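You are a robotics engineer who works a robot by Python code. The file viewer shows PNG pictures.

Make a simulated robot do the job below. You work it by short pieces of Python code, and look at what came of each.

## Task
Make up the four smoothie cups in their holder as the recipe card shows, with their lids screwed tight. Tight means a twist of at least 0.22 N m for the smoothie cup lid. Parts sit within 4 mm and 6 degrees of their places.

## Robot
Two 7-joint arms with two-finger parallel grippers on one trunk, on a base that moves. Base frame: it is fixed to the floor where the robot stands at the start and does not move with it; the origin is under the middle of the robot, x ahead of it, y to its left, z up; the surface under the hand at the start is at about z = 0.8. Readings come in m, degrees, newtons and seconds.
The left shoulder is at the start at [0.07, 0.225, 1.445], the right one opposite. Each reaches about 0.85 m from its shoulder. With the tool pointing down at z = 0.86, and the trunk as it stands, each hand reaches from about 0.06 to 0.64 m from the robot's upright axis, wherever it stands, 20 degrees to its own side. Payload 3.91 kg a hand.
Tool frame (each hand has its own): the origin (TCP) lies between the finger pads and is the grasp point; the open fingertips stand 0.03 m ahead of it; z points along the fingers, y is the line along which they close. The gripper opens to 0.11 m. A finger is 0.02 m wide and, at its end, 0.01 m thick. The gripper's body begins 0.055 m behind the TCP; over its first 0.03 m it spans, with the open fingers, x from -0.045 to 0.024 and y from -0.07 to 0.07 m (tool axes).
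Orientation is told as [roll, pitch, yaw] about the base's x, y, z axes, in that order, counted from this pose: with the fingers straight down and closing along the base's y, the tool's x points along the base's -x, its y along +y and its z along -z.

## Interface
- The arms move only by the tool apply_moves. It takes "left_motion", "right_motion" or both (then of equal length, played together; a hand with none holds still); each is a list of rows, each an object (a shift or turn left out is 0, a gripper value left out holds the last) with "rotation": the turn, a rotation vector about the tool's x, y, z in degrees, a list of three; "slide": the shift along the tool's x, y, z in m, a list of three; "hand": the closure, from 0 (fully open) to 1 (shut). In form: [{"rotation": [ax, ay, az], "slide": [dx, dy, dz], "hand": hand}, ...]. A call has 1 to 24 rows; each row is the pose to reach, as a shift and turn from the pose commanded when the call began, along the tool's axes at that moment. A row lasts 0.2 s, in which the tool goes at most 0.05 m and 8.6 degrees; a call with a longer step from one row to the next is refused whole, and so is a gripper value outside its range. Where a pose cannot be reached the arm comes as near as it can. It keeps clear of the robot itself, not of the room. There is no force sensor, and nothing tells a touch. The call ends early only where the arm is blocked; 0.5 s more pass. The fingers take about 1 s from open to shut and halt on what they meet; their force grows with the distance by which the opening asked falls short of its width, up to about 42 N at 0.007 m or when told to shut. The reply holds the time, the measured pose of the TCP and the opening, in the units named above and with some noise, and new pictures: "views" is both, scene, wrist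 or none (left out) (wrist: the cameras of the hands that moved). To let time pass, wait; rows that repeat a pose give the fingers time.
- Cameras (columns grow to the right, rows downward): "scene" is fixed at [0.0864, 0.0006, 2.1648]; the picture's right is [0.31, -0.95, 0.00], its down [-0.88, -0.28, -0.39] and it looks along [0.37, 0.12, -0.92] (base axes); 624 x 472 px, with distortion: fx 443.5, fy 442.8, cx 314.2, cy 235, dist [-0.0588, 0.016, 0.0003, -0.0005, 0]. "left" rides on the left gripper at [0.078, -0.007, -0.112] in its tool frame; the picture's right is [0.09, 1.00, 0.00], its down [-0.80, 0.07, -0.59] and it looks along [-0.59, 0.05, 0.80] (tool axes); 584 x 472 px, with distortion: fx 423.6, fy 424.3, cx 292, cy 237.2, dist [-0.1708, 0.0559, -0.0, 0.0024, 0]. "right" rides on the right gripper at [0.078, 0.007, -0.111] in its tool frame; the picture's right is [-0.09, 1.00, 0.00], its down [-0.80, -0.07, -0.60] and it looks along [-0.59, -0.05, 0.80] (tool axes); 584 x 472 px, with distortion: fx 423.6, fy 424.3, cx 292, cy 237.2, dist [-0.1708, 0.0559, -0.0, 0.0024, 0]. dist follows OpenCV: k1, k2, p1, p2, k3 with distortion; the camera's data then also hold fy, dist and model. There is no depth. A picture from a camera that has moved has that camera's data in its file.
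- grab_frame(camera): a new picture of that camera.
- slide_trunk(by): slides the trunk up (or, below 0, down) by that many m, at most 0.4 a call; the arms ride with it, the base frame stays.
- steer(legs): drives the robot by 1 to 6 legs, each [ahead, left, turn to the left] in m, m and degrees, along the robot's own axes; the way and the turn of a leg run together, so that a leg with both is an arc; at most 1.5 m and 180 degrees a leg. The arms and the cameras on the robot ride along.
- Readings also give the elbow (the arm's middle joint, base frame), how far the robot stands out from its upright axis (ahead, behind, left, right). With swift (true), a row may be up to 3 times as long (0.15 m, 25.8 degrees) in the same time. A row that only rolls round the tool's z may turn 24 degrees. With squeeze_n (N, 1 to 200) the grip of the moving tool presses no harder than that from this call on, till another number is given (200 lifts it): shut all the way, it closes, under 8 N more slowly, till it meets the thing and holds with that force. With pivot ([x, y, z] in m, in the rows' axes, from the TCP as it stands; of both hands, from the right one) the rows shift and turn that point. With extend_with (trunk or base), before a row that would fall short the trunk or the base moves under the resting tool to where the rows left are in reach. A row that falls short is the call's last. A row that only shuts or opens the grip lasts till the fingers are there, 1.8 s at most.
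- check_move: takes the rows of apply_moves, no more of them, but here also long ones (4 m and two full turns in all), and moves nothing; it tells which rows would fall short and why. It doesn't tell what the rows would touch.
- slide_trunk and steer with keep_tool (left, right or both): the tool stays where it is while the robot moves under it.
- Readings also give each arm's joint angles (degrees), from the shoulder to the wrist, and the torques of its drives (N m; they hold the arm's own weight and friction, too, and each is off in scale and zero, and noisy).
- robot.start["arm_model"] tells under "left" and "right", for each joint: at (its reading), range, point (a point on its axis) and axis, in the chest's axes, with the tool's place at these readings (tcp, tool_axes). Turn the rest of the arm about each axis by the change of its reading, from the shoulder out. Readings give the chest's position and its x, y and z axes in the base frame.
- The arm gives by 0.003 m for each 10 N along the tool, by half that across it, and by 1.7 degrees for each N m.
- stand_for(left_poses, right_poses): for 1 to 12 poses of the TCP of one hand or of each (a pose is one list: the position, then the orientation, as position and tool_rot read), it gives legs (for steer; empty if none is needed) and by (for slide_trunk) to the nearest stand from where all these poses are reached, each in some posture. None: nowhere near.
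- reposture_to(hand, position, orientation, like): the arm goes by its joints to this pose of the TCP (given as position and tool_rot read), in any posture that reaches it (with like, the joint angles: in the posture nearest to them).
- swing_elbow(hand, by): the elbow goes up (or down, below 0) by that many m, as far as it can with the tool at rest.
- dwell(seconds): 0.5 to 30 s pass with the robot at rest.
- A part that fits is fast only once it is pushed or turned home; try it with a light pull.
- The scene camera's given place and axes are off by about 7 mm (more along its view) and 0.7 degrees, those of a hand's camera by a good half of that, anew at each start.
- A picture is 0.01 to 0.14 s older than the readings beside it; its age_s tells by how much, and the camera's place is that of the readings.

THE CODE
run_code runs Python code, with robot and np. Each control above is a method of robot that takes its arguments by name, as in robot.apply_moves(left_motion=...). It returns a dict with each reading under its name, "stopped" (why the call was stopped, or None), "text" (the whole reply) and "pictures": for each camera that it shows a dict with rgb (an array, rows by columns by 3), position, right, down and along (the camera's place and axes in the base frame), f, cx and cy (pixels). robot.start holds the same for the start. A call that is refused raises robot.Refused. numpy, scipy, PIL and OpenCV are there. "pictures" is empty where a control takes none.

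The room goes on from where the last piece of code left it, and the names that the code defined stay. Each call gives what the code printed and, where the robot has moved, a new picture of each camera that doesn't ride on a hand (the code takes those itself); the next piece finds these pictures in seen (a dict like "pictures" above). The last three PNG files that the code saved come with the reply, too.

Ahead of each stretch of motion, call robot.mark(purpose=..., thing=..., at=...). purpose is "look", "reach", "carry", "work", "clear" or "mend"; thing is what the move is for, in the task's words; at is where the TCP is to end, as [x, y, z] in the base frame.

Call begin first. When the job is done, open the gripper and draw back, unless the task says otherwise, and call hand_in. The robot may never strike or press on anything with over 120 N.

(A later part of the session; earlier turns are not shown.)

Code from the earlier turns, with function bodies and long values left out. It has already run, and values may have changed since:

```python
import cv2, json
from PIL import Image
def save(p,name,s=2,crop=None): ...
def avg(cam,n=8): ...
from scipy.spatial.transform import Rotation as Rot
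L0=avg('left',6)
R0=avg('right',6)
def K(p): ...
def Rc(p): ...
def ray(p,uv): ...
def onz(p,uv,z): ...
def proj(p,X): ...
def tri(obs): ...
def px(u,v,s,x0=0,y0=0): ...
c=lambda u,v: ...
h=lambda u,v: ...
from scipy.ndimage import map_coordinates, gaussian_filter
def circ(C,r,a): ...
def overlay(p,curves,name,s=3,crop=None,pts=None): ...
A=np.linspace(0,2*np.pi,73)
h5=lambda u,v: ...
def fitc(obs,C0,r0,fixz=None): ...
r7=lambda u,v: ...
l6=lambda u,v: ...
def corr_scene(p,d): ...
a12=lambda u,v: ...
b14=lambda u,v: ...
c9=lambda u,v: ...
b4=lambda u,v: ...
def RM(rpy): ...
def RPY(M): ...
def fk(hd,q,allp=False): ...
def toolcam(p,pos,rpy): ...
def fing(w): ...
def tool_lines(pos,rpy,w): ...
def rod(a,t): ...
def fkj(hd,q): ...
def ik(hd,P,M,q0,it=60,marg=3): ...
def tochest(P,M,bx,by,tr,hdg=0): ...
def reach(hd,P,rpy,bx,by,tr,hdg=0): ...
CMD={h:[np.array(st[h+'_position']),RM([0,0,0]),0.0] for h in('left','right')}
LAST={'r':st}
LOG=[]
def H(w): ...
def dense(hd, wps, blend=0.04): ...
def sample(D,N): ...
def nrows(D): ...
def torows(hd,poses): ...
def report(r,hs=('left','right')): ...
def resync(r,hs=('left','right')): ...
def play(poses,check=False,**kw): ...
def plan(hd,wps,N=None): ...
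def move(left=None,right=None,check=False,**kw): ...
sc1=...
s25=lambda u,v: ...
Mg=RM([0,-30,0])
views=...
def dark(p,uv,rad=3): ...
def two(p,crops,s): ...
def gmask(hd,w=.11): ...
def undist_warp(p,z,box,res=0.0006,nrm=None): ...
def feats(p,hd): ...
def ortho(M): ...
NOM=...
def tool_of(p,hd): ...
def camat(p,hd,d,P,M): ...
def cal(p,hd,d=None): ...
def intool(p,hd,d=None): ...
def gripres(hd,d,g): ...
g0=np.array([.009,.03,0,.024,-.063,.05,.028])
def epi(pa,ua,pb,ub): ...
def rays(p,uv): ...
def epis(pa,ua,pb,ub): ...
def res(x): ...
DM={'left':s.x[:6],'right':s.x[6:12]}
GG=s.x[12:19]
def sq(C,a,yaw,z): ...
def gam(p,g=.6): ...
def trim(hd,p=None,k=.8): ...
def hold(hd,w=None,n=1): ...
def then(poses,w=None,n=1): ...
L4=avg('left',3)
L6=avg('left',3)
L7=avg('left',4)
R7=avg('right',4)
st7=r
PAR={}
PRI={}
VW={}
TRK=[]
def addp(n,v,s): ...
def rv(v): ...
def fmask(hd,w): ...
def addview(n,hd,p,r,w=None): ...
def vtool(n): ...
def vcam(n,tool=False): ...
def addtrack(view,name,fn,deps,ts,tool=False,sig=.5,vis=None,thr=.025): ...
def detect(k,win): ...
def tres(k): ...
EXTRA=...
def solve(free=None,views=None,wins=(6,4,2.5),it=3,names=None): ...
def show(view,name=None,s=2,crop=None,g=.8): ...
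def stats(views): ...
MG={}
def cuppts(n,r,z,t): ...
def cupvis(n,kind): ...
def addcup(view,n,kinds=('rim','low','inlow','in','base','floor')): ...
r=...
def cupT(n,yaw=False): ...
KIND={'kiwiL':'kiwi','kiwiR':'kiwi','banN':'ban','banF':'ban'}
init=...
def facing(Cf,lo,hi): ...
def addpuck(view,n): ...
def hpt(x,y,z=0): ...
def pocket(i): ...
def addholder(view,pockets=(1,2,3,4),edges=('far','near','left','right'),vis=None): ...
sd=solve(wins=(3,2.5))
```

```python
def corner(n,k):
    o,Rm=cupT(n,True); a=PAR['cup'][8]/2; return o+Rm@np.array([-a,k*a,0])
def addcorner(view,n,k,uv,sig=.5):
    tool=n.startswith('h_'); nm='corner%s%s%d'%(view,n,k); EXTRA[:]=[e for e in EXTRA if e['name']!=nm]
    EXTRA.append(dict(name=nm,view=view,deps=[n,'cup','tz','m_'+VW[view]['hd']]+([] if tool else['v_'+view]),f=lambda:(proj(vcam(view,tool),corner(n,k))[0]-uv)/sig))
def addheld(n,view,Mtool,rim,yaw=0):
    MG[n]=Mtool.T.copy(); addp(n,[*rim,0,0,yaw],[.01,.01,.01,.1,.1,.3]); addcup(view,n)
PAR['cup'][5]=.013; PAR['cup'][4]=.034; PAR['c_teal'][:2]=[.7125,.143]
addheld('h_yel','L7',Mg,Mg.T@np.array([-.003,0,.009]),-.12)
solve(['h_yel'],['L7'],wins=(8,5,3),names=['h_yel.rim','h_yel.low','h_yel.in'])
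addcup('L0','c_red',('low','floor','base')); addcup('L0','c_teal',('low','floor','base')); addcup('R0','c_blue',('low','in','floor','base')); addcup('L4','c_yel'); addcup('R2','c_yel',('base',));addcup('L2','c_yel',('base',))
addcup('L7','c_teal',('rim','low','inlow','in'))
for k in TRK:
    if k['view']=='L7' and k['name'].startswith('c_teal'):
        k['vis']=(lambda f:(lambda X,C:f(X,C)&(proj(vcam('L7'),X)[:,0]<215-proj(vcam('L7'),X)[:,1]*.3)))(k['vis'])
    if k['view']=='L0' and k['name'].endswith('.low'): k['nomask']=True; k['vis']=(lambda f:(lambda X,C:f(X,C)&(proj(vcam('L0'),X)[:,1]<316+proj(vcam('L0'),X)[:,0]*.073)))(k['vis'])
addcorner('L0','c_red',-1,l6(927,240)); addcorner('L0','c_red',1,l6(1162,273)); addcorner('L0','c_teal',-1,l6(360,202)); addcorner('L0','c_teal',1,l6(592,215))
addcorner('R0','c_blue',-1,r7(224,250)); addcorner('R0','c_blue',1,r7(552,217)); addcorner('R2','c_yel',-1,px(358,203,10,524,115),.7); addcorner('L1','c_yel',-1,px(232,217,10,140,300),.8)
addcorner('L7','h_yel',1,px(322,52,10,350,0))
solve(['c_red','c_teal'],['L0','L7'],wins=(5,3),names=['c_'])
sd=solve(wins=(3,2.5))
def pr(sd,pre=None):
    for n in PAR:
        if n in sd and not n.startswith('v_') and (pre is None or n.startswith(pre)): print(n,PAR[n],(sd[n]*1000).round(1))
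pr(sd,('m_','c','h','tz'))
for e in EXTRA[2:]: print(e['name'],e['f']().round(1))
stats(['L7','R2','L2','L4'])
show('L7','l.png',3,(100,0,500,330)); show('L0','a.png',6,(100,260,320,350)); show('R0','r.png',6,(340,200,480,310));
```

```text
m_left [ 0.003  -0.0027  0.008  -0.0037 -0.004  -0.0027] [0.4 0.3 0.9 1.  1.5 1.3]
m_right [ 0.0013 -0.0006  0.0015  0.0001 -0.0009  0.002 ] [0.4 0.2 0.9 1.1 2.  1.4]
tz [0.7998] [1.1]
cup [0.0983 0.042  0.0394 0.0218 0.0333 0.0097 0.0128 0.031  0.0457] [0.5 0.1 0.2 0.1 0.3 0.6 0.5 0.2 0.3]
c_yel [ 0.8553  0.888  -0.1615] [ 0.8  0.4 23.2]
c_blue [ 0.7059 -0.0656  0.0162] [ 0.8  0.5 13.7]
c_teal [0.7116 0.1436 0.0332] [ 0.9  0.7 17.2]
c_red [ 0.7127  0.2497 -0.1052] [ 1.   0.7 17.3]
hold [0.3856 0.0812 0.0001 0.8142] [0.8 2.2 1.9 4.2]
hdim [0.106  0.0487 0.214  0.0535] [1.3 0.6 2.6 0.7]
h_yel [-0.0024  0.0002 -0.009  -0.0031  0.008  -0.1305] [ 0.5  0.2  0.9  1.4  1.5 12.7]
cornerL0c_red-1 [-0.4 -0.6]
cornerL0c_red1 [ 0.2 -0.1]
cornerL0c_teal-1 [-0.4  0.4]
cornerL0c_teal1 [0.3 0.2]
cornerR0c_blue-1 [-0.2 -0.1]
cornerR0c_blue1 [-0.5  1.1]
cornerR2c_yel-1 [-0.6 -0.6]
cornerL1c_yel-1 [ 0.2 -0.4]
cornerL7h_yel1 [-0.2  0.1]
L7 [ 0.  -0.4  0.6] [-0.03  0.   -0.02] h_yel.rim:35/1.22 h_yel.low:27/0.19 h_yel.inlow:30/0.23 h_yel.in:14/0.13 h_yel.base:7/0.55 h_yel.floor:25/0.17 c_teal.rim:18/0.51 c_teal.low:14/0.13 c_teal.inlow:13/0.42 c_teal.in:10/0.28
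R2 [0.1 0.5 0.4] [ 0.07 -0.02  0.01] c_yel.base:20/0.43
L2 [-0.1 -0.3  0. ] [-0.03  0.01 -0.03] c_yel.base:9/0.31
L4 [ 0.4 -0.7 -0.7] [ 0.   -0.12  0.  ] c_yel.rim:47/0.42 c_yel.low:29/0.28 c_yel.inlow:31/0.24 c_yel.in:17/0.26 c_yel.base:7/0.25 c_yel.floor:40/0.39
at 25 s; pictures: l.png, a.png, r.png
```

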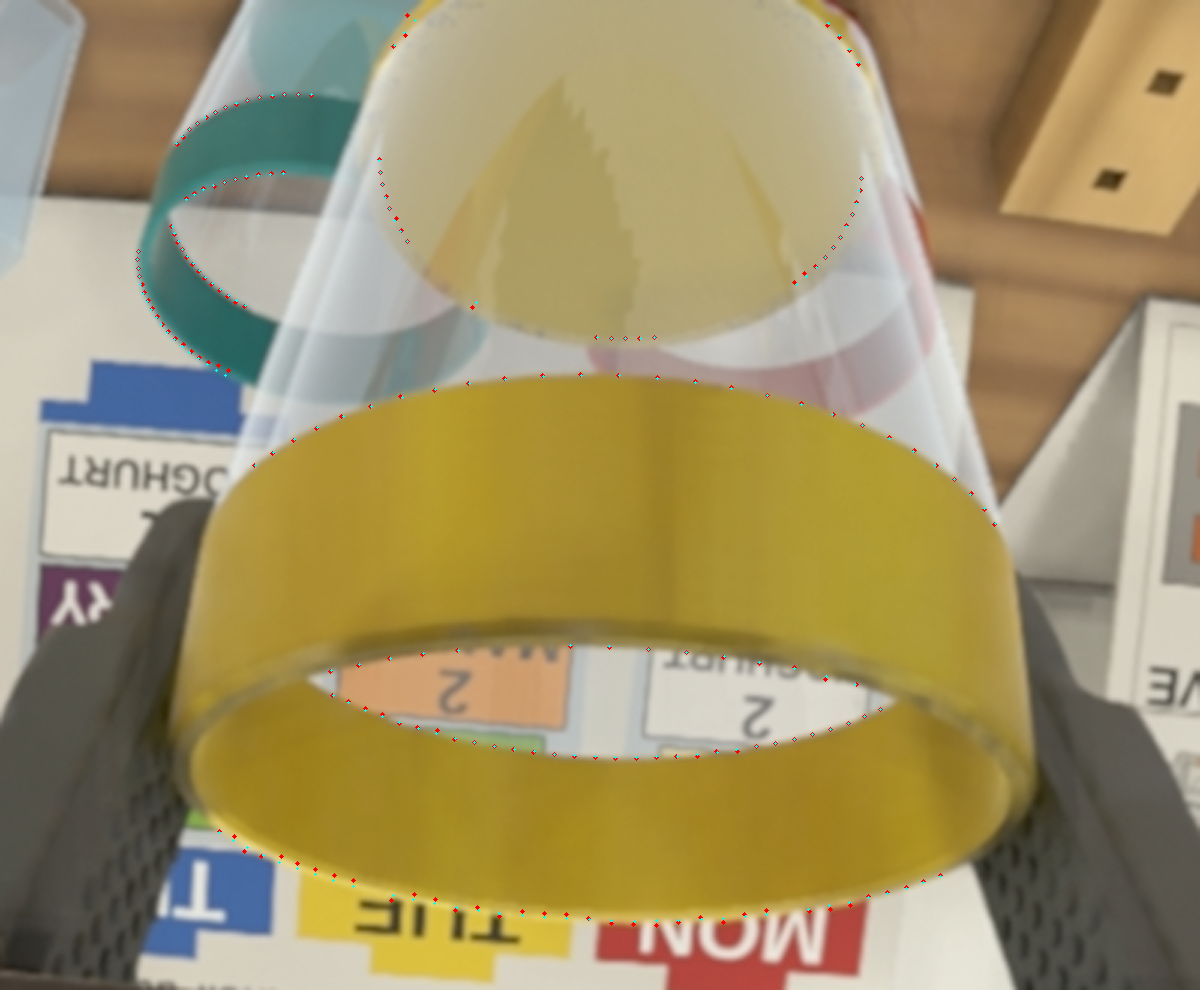

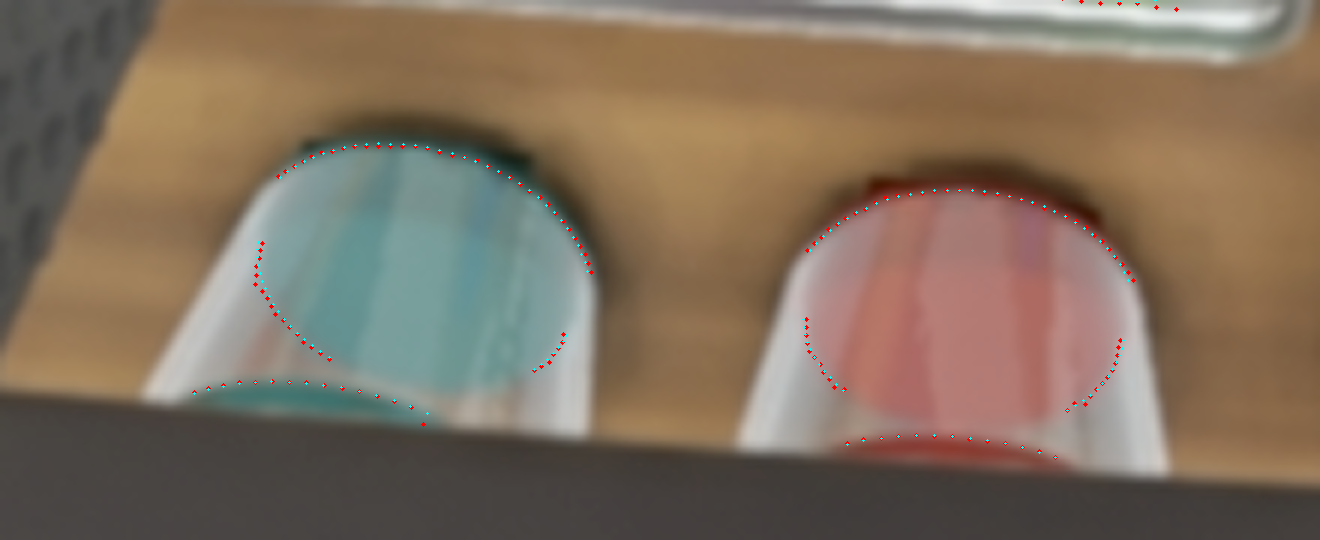

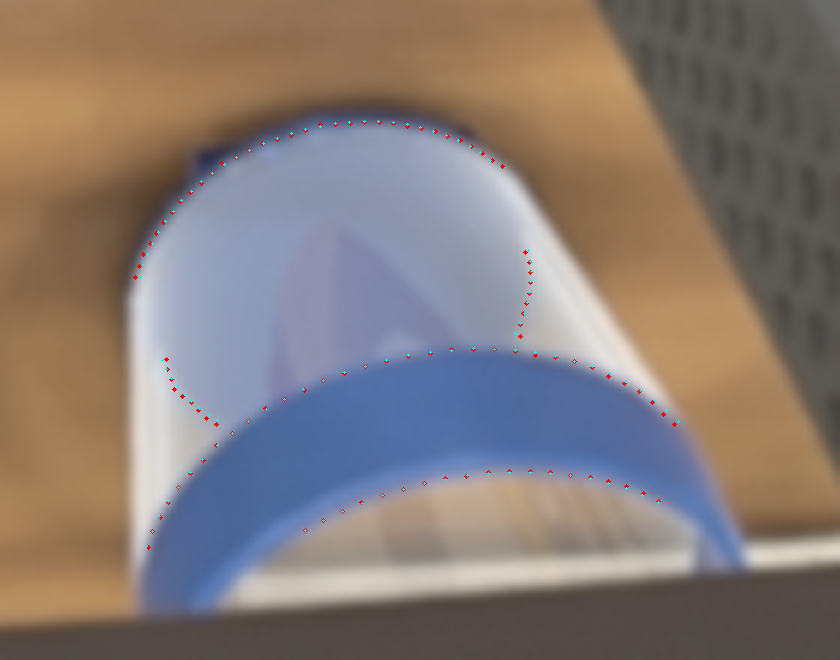

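```python
save(sc1,'a.png',10,(250,295,400,360))
def Rz(d): return Rot.from_euler('z',d,degrees=True).as_matrix()
def place_pose(n,i,lift,dyaw=0):
    o,Rm=cupT(n,True); M=Rz(np.degrees(PAR['hold'][2])+dyaw)@Rm.T
    return pocket(i)+[0,0,lift]-M@o,M
PAR['h_yel'][5]=-.138
P,M=place_pose('h_yel',2,0.03); print(P,RPY(M))
t=move(left=[(P+[.02,0,.03],M,None),(P,M,None),(P-[0,0,.04],M,None)],check=True)
if 'every row' in t:
    r=move(left=[(P+[.03,0,.035],M,None),(P,M,None,.7)])
    L8=avg('left',4); addview('L8','left',L8,r); save(L8,'l.png',2.5)
```

```text
[0.3881 0.1343 0.9334] [  0.2079 -30.457    7.8072]
check 8 every row is in reach
t 27.2 stopped None
  left [0.3878, 0.1355, 0.9332] [0.1, -30.4, 8.0] w 0.0834 err [-0.3  1.2 -0.2] q [40.9, 25.5, -116.4, 113.2, -36.4, -90.3, 156.4] tq [6.35, -1.68, 2.84, 7.59, 0.37, -0.51, 0.0]
  ! left joints allow a turn about the tool's z of: [160.0, -110.0]
at 27 s; pictures: scene, a.png, l.png
```

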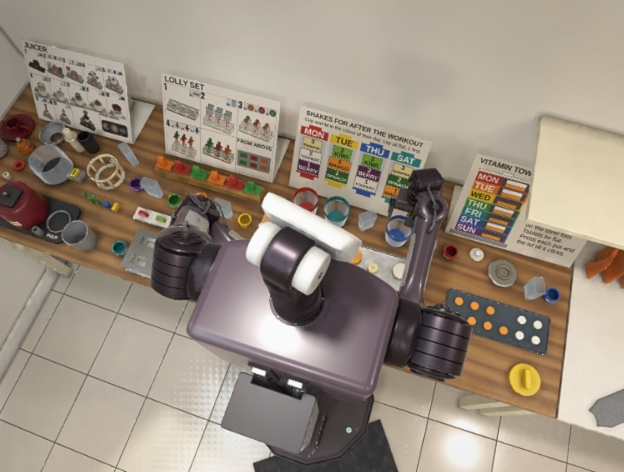

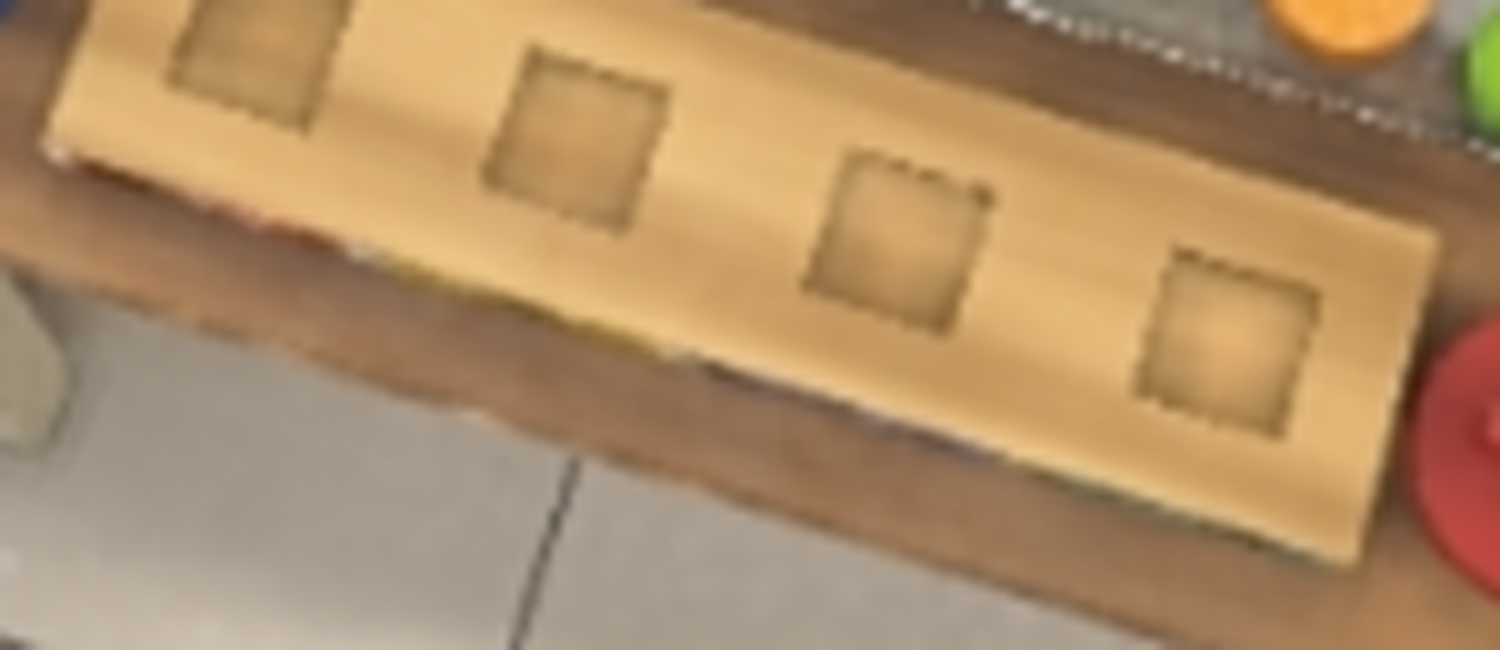

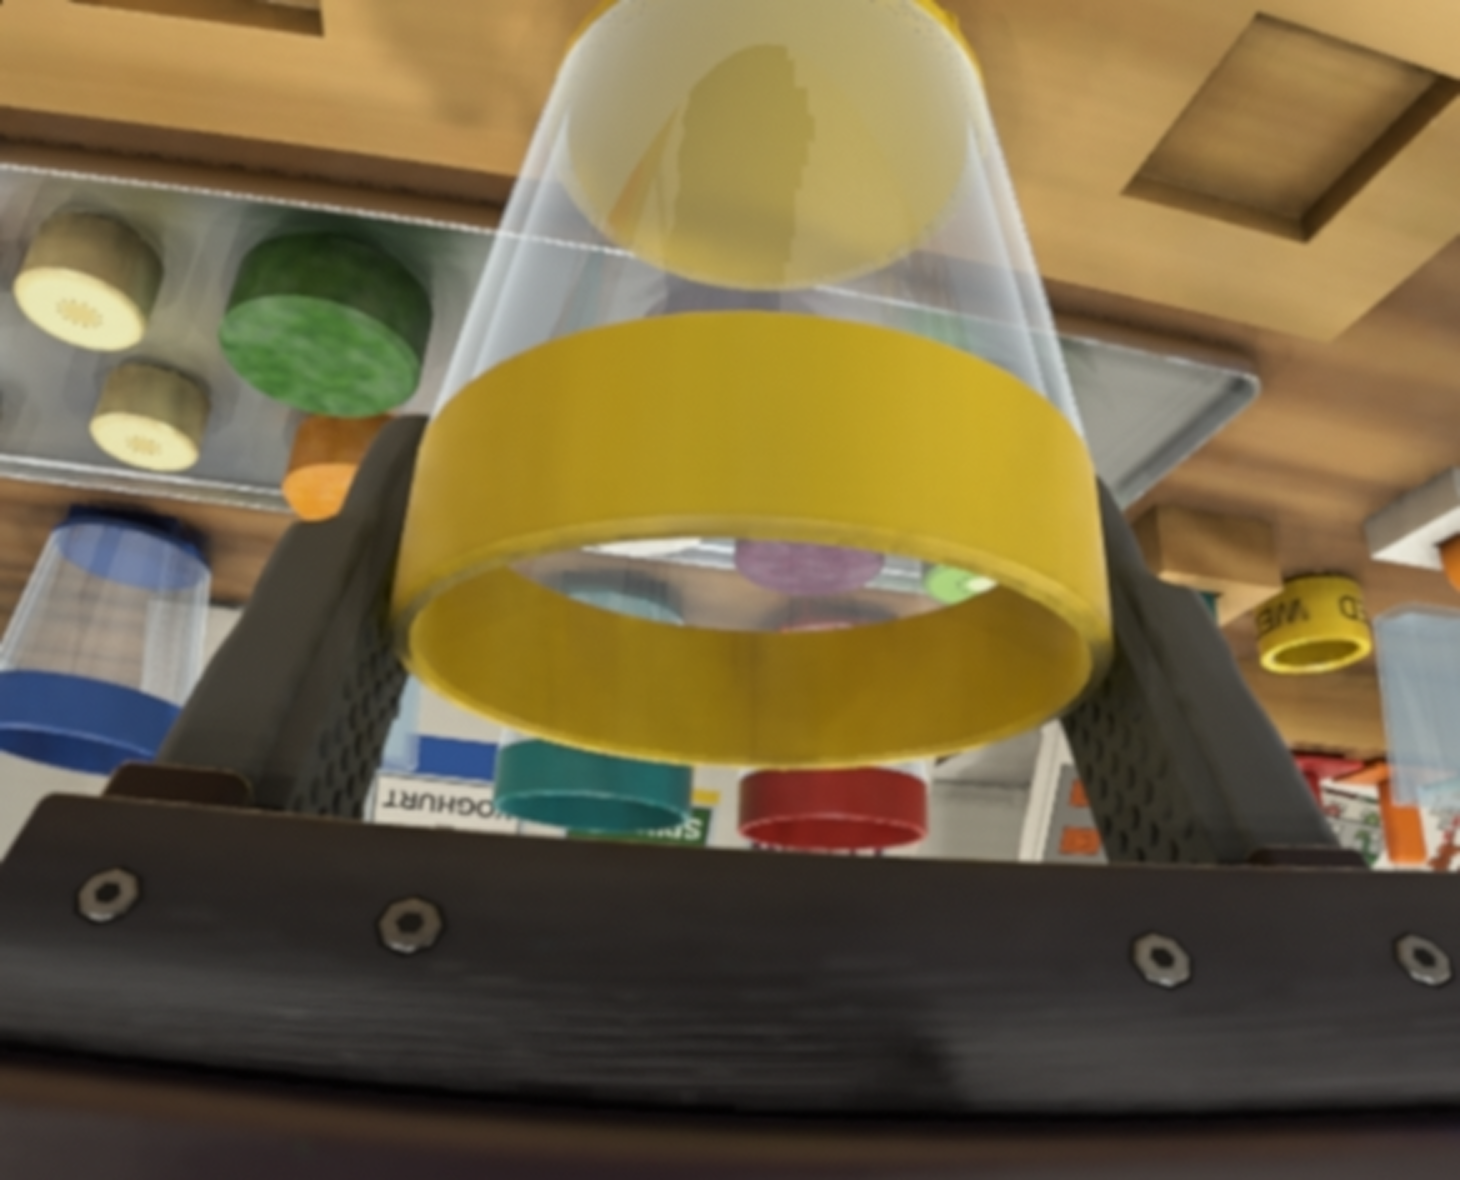

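```python
def cuphull(view,n,grow=4):
    c=vcam(view,n.startswith('h_')); cu=PAR['cup']
    X=np.r_[cuppts(n,cu[1],cu[0],A),cuppts(n,cu[1],cu[0]-cu[3],A),cuppts(n,cu[4]+.001,cu[5]-.004,A),cuppts(n,.03,0,A)]
    X=X[((X-c['position'])@c['along'])>0.55*np.linalg.norm(X-c['position'],axis=1)]
    m=np.zeros((472,584),np.uint8)
    if len(X)>3: cv2.fillConvexPoly(m,cv2.convexHull(proj(c,X).astype(np.int32)),255)
    return cv2.dilate(m,np.ones((2*grow+1,)*2,np.uint8))
def occl(view,m,skip=None):
    for k in TRK:
        if k['view']==view and not k['tool'] and not(skip and k['name'].startswith(skip)):
            def f(X,C,old=k['vis']):
                uv=np.clip(np.round(proj(vcam(view),X)).astype(int),0,[583,471]); ok=m[uv[:,1],uv[:,0]]==0
                return ok if old is None else ok&old(X,C)
            k['vis']=f
addcup('L8','h_yel'); addholder('L8',(1,3),('far','left'))
for n in('banN','banF','spinM'): addpuck('L8',n)
addcup('L8','c_blue',('rim','low','base')); addcup('L8','c_red',('rim',)); addcup('L8','c_teal',('rim',))
occl('L8',cuphull('L8','h_yel'))
addcorner('L8','h_yel',1,px(322,52,10,350,0))
solve(['hold','hdim'],['L0','L8'],wins=(9,6,4),names=['H'])
sd=solve(wins=(3,2.5)); pr(sd,('m_','cup','h','tz','pz','big','ban')); stats(['L0','L8'])
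def footrel(view,n,i):
    P,M=vtool(view); o,Rm=cupT(n,True); Rw=M@Rm
    return P+M@o-pocket(i),np.degrees(Rot.from_matrix(Rw).as_euler('xyz'))-[0,0,np.degrees(PAR['hold'][2])]
print(footrel('L8','h_yel',2)); show('L8','l.png',2.5,(0,0,584,350));
```

```text
m_left [ 0.0029 -0.0028  0.0074 -0.0039 -0.0033 -0.0031] [0.4 0.2 0.8 0.9 1.3 1.2]
m_right [ 0.0012 -0.0006  0.0009  0.0003 -0.0009  0.0025] [0.4 0.2 0.9 1.  1.8 1.3]
tz [0.8003] [0.9]
cup [0.0982 0.042  0.0394 0.0219 0.0337 0.0108 0.0124 0.0311 0.0459] [0.5 0.1 0.1 0.1 0.2 0.5 0.5 0.2 0.3]
pz [0.8034] [0.8]
big [0.0269 0.0217] [0.1 0.3]
ban [0.0169 0.0188] [0.1 0.3]
hold [0.3856 0.084  0.0017 0.82  ] [0.6 0.4 1.5 0.9]
hdim [0.1042 0.0477 0.2104 0.0526] [0.2 0.1 0.4 0.2]
h_yel [-0.0026  0.0002 -0.0095 -0.0023  0.0067 -0.1199] [ 0.4  0.1  0.8  1.1  1.3 11. ]
L0 [-0.   0.1 -0.5] [0.03 0.03 0.08] p_kiwiL.top:24/0.67 p_kiwiL.bot:20/0.35 p_berryF.top:25/0.19 p_berryF.bot:20/0.46 p_berryN.top:19/0.26 p_berryN.bot:11/0.27 p_spinL.top:27/0.34 p_spinL.bot:10/0.35 p_yogL.top:12/0.16 p_yogL.bot:8/0.63 p_spinM.top:25/0.44 p_spinM.bot:18/0.70 p_mangoF.top:9/0.12 p_mangoF.bot:7/0.56 H1.x1:9/0.05 H1.y1:4/0.12 H1.y-1:3/0.18 H2.x1:9/0.06 H2.y1:3/0.04 H2.y-1:2/0.04 H3.x1:4/0.04 H3.y1:2/0.01 H.far:38/0.20 H.left:8/0.08 c_red.low:13/0.08 c_red.floor:24/0.21 c_red.base:34/0.27 c_teal.low:15/0.05 c_teal.floor:24/0.44 c_teal.base:34/0.32
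L8 [-0.7  0.2  0.2] [ 0.01  0.05 -0.02] h_yel.rim:36/0.89 h_yel.low:27/0.20 h_yel.inlow:30/0.16 h_yel.in:17/0.12 h_yel.base:8/0.32 h_yel.floor:28/0.16 H1.x1:9/0.12 H1.y1:8/0.06 H1.x-1:8/0.06 H1.y-1:9/0.11 H3.x1:7/0.08 H3.y1:1/0.00 H.far:25/0.13 H.left:6/0.09 p_banN.top:25/0.30 p_banN.bot:18/0.26 p_banF.top:25/0.14 p_banF.bot:11/0.57 p_spinM.top:18/0.41 p_spinM.bot:17/0.56 c_blue.low:21/0.09 c_blue.base:34/0.23 c_teal.rim:1/0.40
(array([-0.0009, -0.0011,  0.025 ]), array([-0.0195,  0.0922,  1.0843]))
at 27 s; pictures: l.png
```

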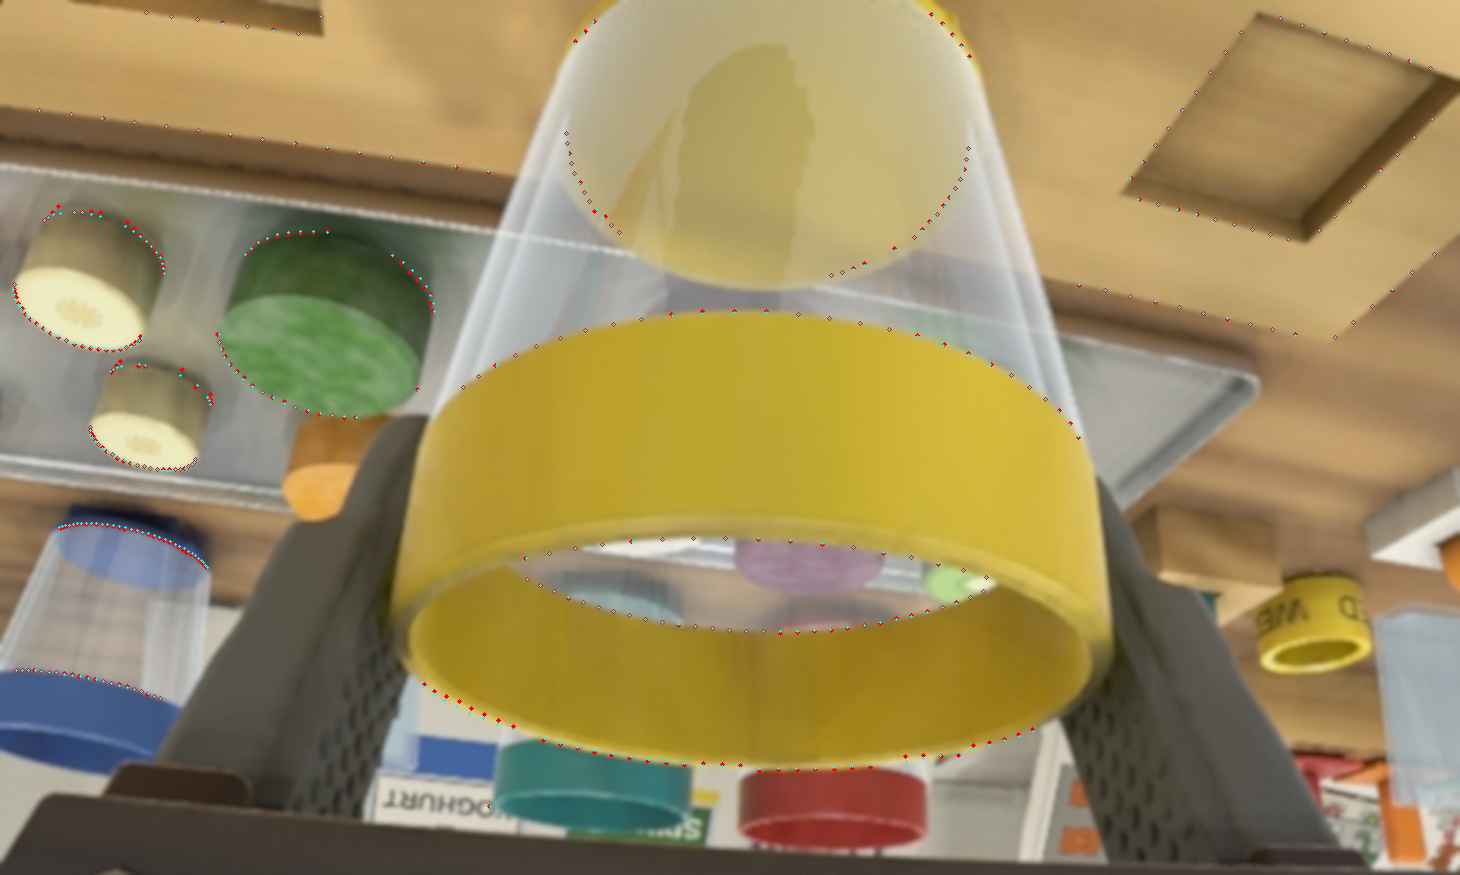

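```python
def nudge(hd,d,dyaw=0,w=None,sp=.3):
    return [(CMD[hd][0]+np.array(d),Rz(dyaw)@CMD[hd][1],w,sp)]
r=move(left=nudge('left',[.0009,.0011,-.0225],-.4))
L9=avg('left',4); addview('L9','left',L9,r)
addcup('L9','h_yel'); addholder('L9',(1,3),('far','left'))
for n in('banN','banF','spinM'): addpuck('L9',n)
occl('L9',cuphull('L9','h_yel'))
solve(['v_L9'],['L9'],wins=(5,3)); stats(['L9']); print(footrel('L9','h_yel',2)); show('L9','l.png',2.5,(0,0,584,350));
```

```text
t 28.1 stopped None
  left [0.3876, 0.1363, 0.9122] [0.2, -30.4, 7.4] w 0.0834 err [-1.4  0.9  1.3] q [44.4, 22.6, -123.5, 109.4, -27.1, -86.7, 153.6] tq [6.1, -1.51, 3.53, 7.81, 0.2, -0.49, -0.11]
  ! left joints allow a turn about the tool's z of: [360.0, -180.0]
L9 [ 0.5 -0.4 -1.1] [-0.04  0.1   0.21] h_yel.rim:37/1.34 h_yel.low:27/0.22 h_yel.inlow:29/0.14 h_yel.in:16/0.25 h_yel.base:8/0.30 h_yel.floor:49/0.28 H1.x1:9/0.15 H1.y1:6/0.11 H1.x-1:7/0.06 H1.y-1:9/0.16 H3.x1:9/0.06 H3.y1:4/0.37 H.far:24/0.15 H.left:5/0.06 p_banN.top:16/0.23 p_banN.bot:19/0.32 p_banF.top:24/0.80 p_banF.bot:10/0.52 p_spinM.top:15/0.34 p_spinM.bot:18/0.54
(array([-0.0001, -0.0002,  0.002 ]), array([-0.0193,  0.1518,  0.7933]))
at 28 s; pictures: scene, l.png
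```

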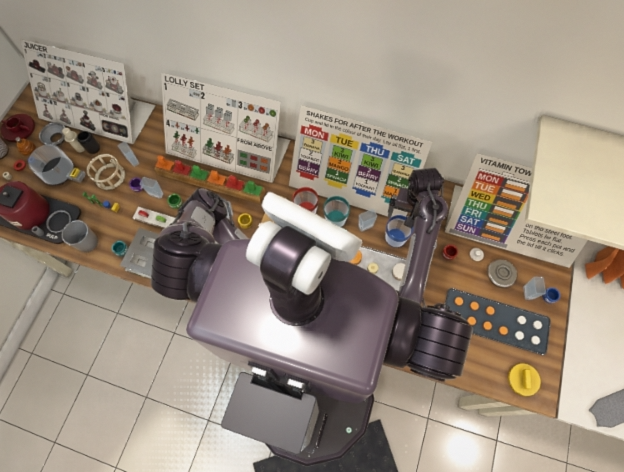

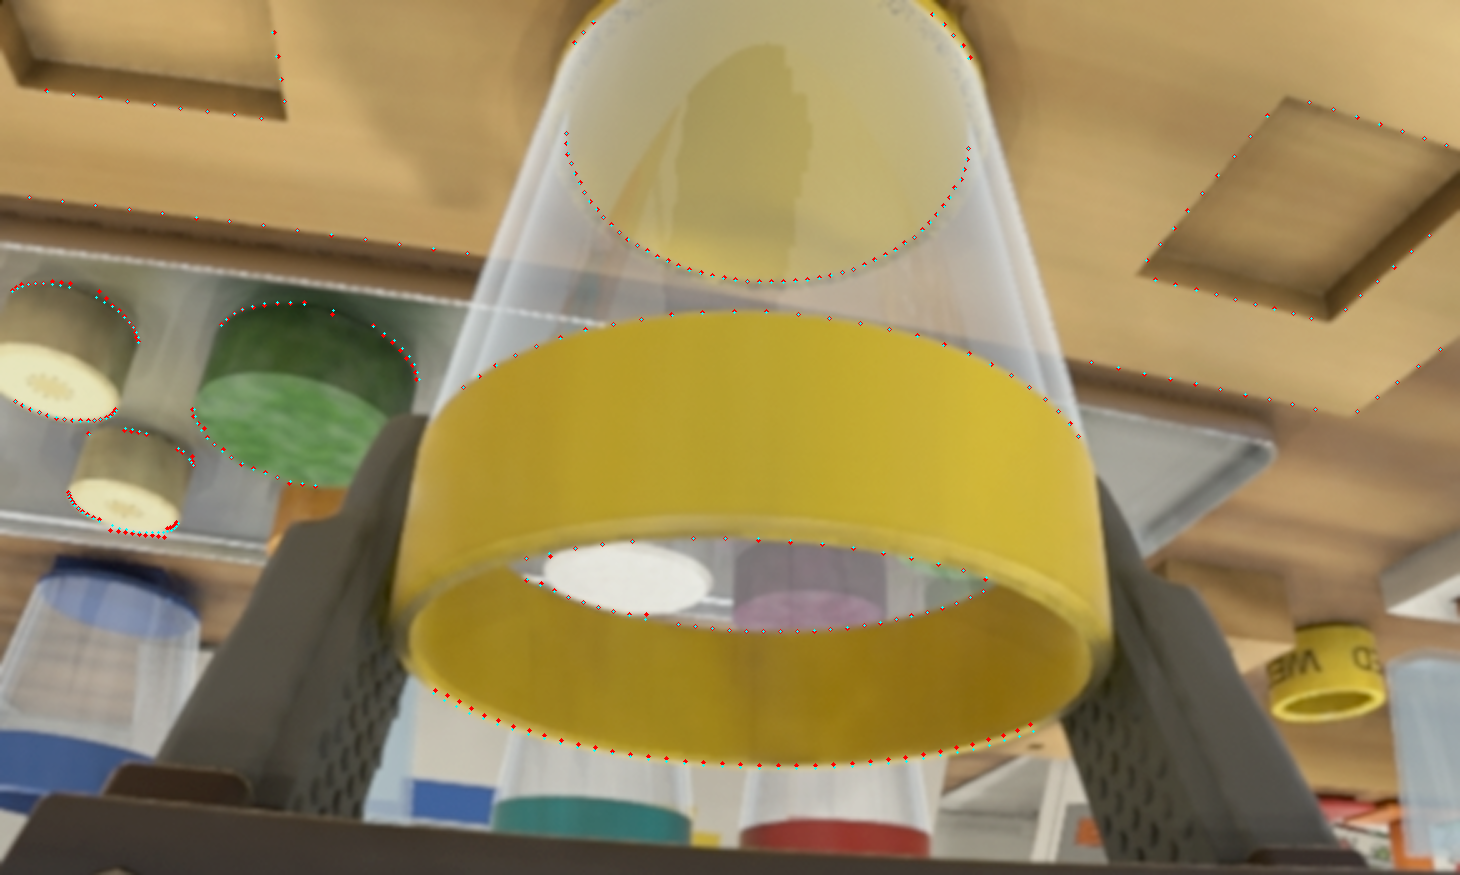

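```python
for uv in[(150,72),(230,84)]:
    o,d=ray(vcam('L9'),h5(*uv)); x=hpt(PAR['hdim'][1]/2,0)[0,0]; print(o+d*(x-o[0])/d[0])
r=play({'left':plan('left',nudge('left',[0,0,-.0095]),3)})
L10=avg('left',3); addview('L10','left',L10,r)
addheld('h_yel2','L10',Mg,PAR['h_yel'][:3],PAR['h_yel'][5]); addholder('L10',(1,3),('far','left'))
for n in('banN','spinM'): addpuck('L10',n)
occl('L10',cuphull('L10','h_yel2'))
solve(['v_L10','h_yel2'],['L10'],wins=(7,5,3)); stats(['L10']); print(footrel('L10','h_yel2',2),PAR['h_yel2']); show('L10','l.png',2.5,(0,0,584,350));
```

```text
[0.4095 0.029  0.8125]
[0.4095 0.0436 0.8129]
t 28.9 stopped None
  left [0.3877, 0.136, 0.9037] [0.4, -30.4, 7.4] w 0.0834 err [-1.3  0.6  2.3] q [44.2, 21.6, -124.1, 107.6, -26.7, -86.1, 153.8] tq [5.86, -2.92, 2.87, 6.86, 0.47, 0.24, 0.03]
  ! left joints allow a turn about the tool's z of: [360.0, -180.0]
L10 [ 0.4 -0.2 -1.1] [0.08 0.1  0.07] h_yel2.rim:37/0.78 h_yel2.low:27/0.21 h_yel2.inlow:30/0.43 h_yel2.in:16/0.15 h_yel2.base:8/0.32 h_yel2.floor:49/0.21 H1.x1:9/0.17 H1.y1:6/0.08 H1.x-1:6/0.06 H1.y-1:9/0.15 H3.x1:9/0.09 H3.y1:6/0.40 H.far:24/0.34 H.left:4/0.11 p_banN.top:15/0.29 p_banN.bot:17/0.55 p_spinM.top:12/0.27 p_spinM.bot:18/0.40
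(array([ 0.0001, -0.0002, -0.0059]), array([0.2991, 0.2826, 0.7827])) [-0.0027  0.0003 -0.0092 -0.0022  0.0085 -0.1199]
at 29 s; pictures: scene, l.png
```

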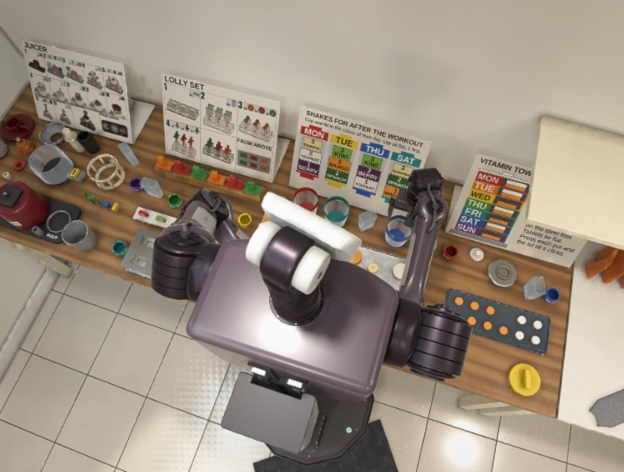

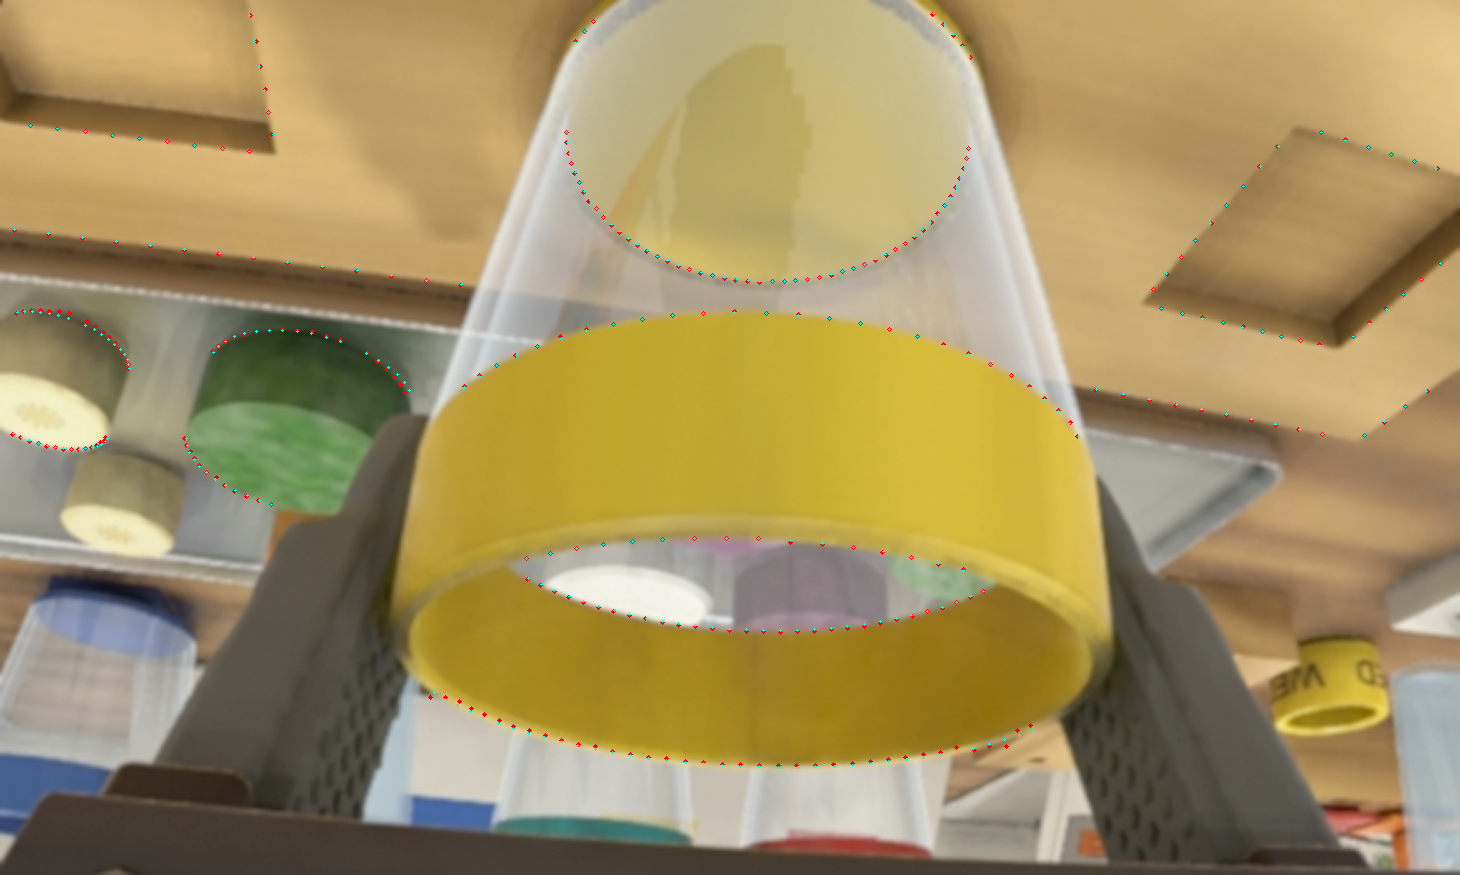

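```python
def ori(pitch,yaw): return Rz(yaw)@RM([0,pitch,0])
trim('left',L10,.5); CMD['left'][0][2]-=0.0
P0=CMD['left'][0].copy()
Mr=ori(-20,np.degrees(PAR['c_red'][2])); Gr=np.array([*PAR['c_red'][:2],.889]); pre=Gr-.075*Mr[:,2]
wp=[(P0+[-.005,0,.07],None,.095,.8),((.55,.2,1.0),ori(-24,0),.095),(pre,Mr,.095)]
t=move(left=wp+[(Gr,Mr,.095)],check=True)
if 'every row' in t:
    robot.mark(purpose='clear',thing='yellow smoothie cup',at=(P0+[0,0,.07]).tolist())
    r=play({'left':hold('left',.095)})
    robot.mark(purpose='reach',thing='red smoothie cup',at=Gr.tolist())
    r=move(left=wp)
    L11=avg('left',3); addview('L11','left',L11,r); addcup('L11','c_red'); addcup('L11','c_teal',('rim','low','inlow','in'))
    solve(['v_L11'],['L11'],wins=(6,4,3)); stats(['L11']); show('L11','l.png',2.5,(0,0,584,350)); print(vtool('L11')[0]-CMD['left'][0])
```

```text
check 14 every row is in reach
t 30.3 stopped None
  left [0.3878, 0.1363, 0.9029] [0.3, -30.3, 7.5] w 0.0956 err [-0.7  0.7  0.1] q [44.5, 21.5, -124.6, 107.5, -26.4, -85.7, 154.1] tq [6.4, -1.17, 3.02, 7.49, 0.35, -0.42, 0.0]
  ! left joints allow a turn about the tool's z of: [360.0, -180.0]
t 33.0 stopped None
  left [0.6862, 0.2538, 0.961] [-0.3, -20.2, -5.5] w 0.0956 err [-0.9  1.2  1.5] q [41.7, 41.9, -67.7, 90.0, -50.9, -42.5, 105.2] tq [12.61, 2.88, 6.79, 5.17, 0.7, -0.28, -0.03]
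  ! left joints allow a turn about the tool's z of: [320.0, -200.0]
L11 [ 0.9  0.6 -0.4] [-0.01 -0.04  0.01] c_red.rim:52/0.45 c_red.low:30/0.09 c_red.inlow:42/0.53 c_red.in:25/0.32 c_red.base:11/0.49 c_red.floor:17/0.11 c_teal.rim:17/0.40 c_teal.low:33/0.13 c_teal.inlow:31/0.37 c_teal.in:25/0.13
[0.0004 0.0019 0.0011]
at 33 s; pictures: scene, l.png
```

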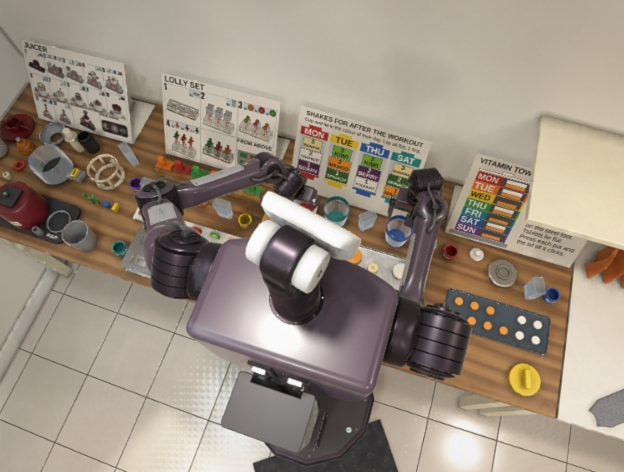

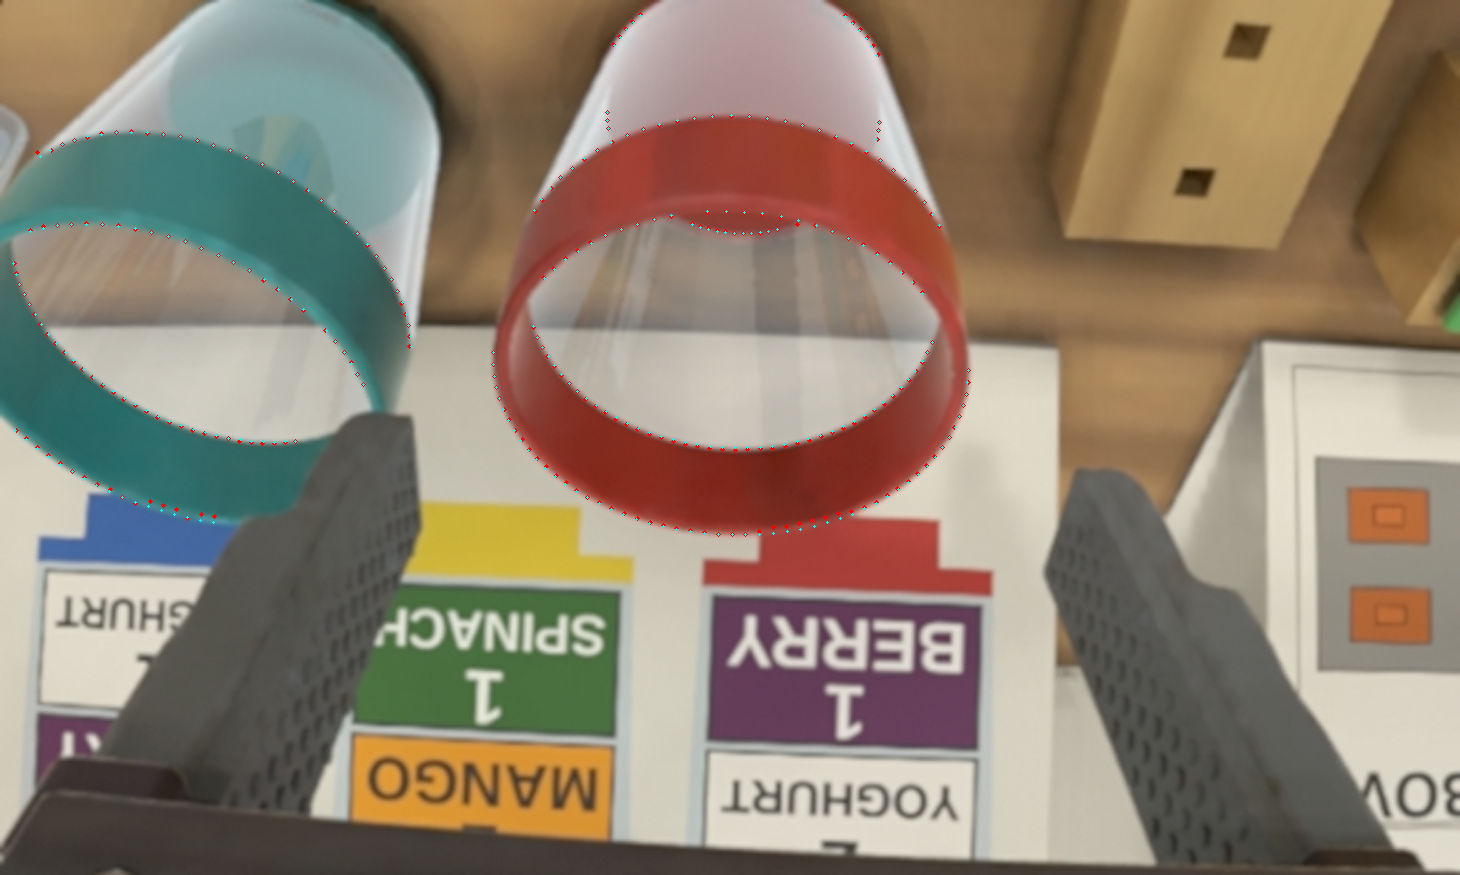

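```python
def vtrim(view,k=1.):
    hd=VW[view]['hd']; P,M=vtool(view); CMD[hd][0]=CMD[hd][0]+k*(P-CMD[hd][0]); CMD[hd][1]=rv(k*Rot.from_matrix(M@CMD[hd][1].T).as_rotvec())@CMD[hd][1]
NV=[11]
def snap(hd,n=3):
    NV[0]+=1; nm=hd[0].upper()+str(NV[0]); addview(nm,hd,avg(hd,n),LAST['r']); return nm
def heldfit(n,view,Mt,Pt,cn):
    addheld(n,view,Mt,Mt.T@(np.array([*PAR[cn][:2],PAR['tz'][0]+PAR['cup'][0]])-Pt),PAR[cn][2])
    solve([n],[view],wins=(8,5,3),names=[n+'.rim',n+'.low',n+'.in']); solve([n],[view],wins=(3,2.5),names=[n]); print(n,PAR[n])
solve(['c_red','c_teal','v_L11'],wins=(3,),names=['c_red','c_teal']); print(PAR['c_red'],PAR['c_teal'])
vtrim('L11'); Gr=np.array([*PAR['c_red'][:2],.889])
r=play({'left':then(plan('left',[(Gr,Mr,.095,.5)]),0.0)},squeeze_n=22)
v=snap('left'); Pt,Mt=vtool(v); heldfit('h_red',v,Mt,Pt,'c_red')
assert .08<r['left_grip_width']<.087
P,M=place_pose('h_red',1,0.022); print(P,RPY(M))
wp=[(Gr+[-.005,0,.06],None,None,.7),((.47,.241,.975),M,None),(P,M,None,.7)]
t=move(left=wp+[(P-[0,0,.03],M,None)],check=True)
if 'every row' in t:
    robot.mark(purpose='carry',thing='red smoothie cup',at=(P-[0,0,.028]).tolist())
    r=move(left=wp); v2=snap('left'); save(VW[v2]['p'],'l.png',2.5)
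show(v,'a.png');
```

```text
[ 0.7125  0.2501 -0.1008] [0.7116 0.1438 0.0305]
t 36.3 stopped None
  left [0.7126, 0.2495, 0.8875] [0.1, -19.9, -6.4] w 0.0822 err [ 0.1 -0.6 -1.5] q [41.8, 33.5, -73.9, 72.2, -38.1, -36.9, 94.3] tq [14.35, 2.08, 6.33, 5.01, 0.6, 0.02, -0.01]
  ! left joints allow a turn about the tool's z of: [320.0, -190.0]
h_red [-0.0046  0.0003 -0.011  -0.0053  0.0021 -0.1008]
[0.3848 0.24   0.9284] [  0.3792 -20.0356  -0.5057]
check 12 every row is in reach
t 39.3 stopped None
  left [0.3825, 0.2407, 0.9268] [0.3, -19.2, -0.9] w 0.0822 err [-2.3  0.7 -1.6] q [31.7, 56.8, -116.1, 123.4, 24.7, -64.9, 80.4] tq [3.19, 4.28, 1.6, 8.07, 0.47, -0.07, -0.03]
  ! left joints allow a turn about the tool's z of: [310.0, -190.0]
at 39 s; pictures: scene, l.png, a.png
```

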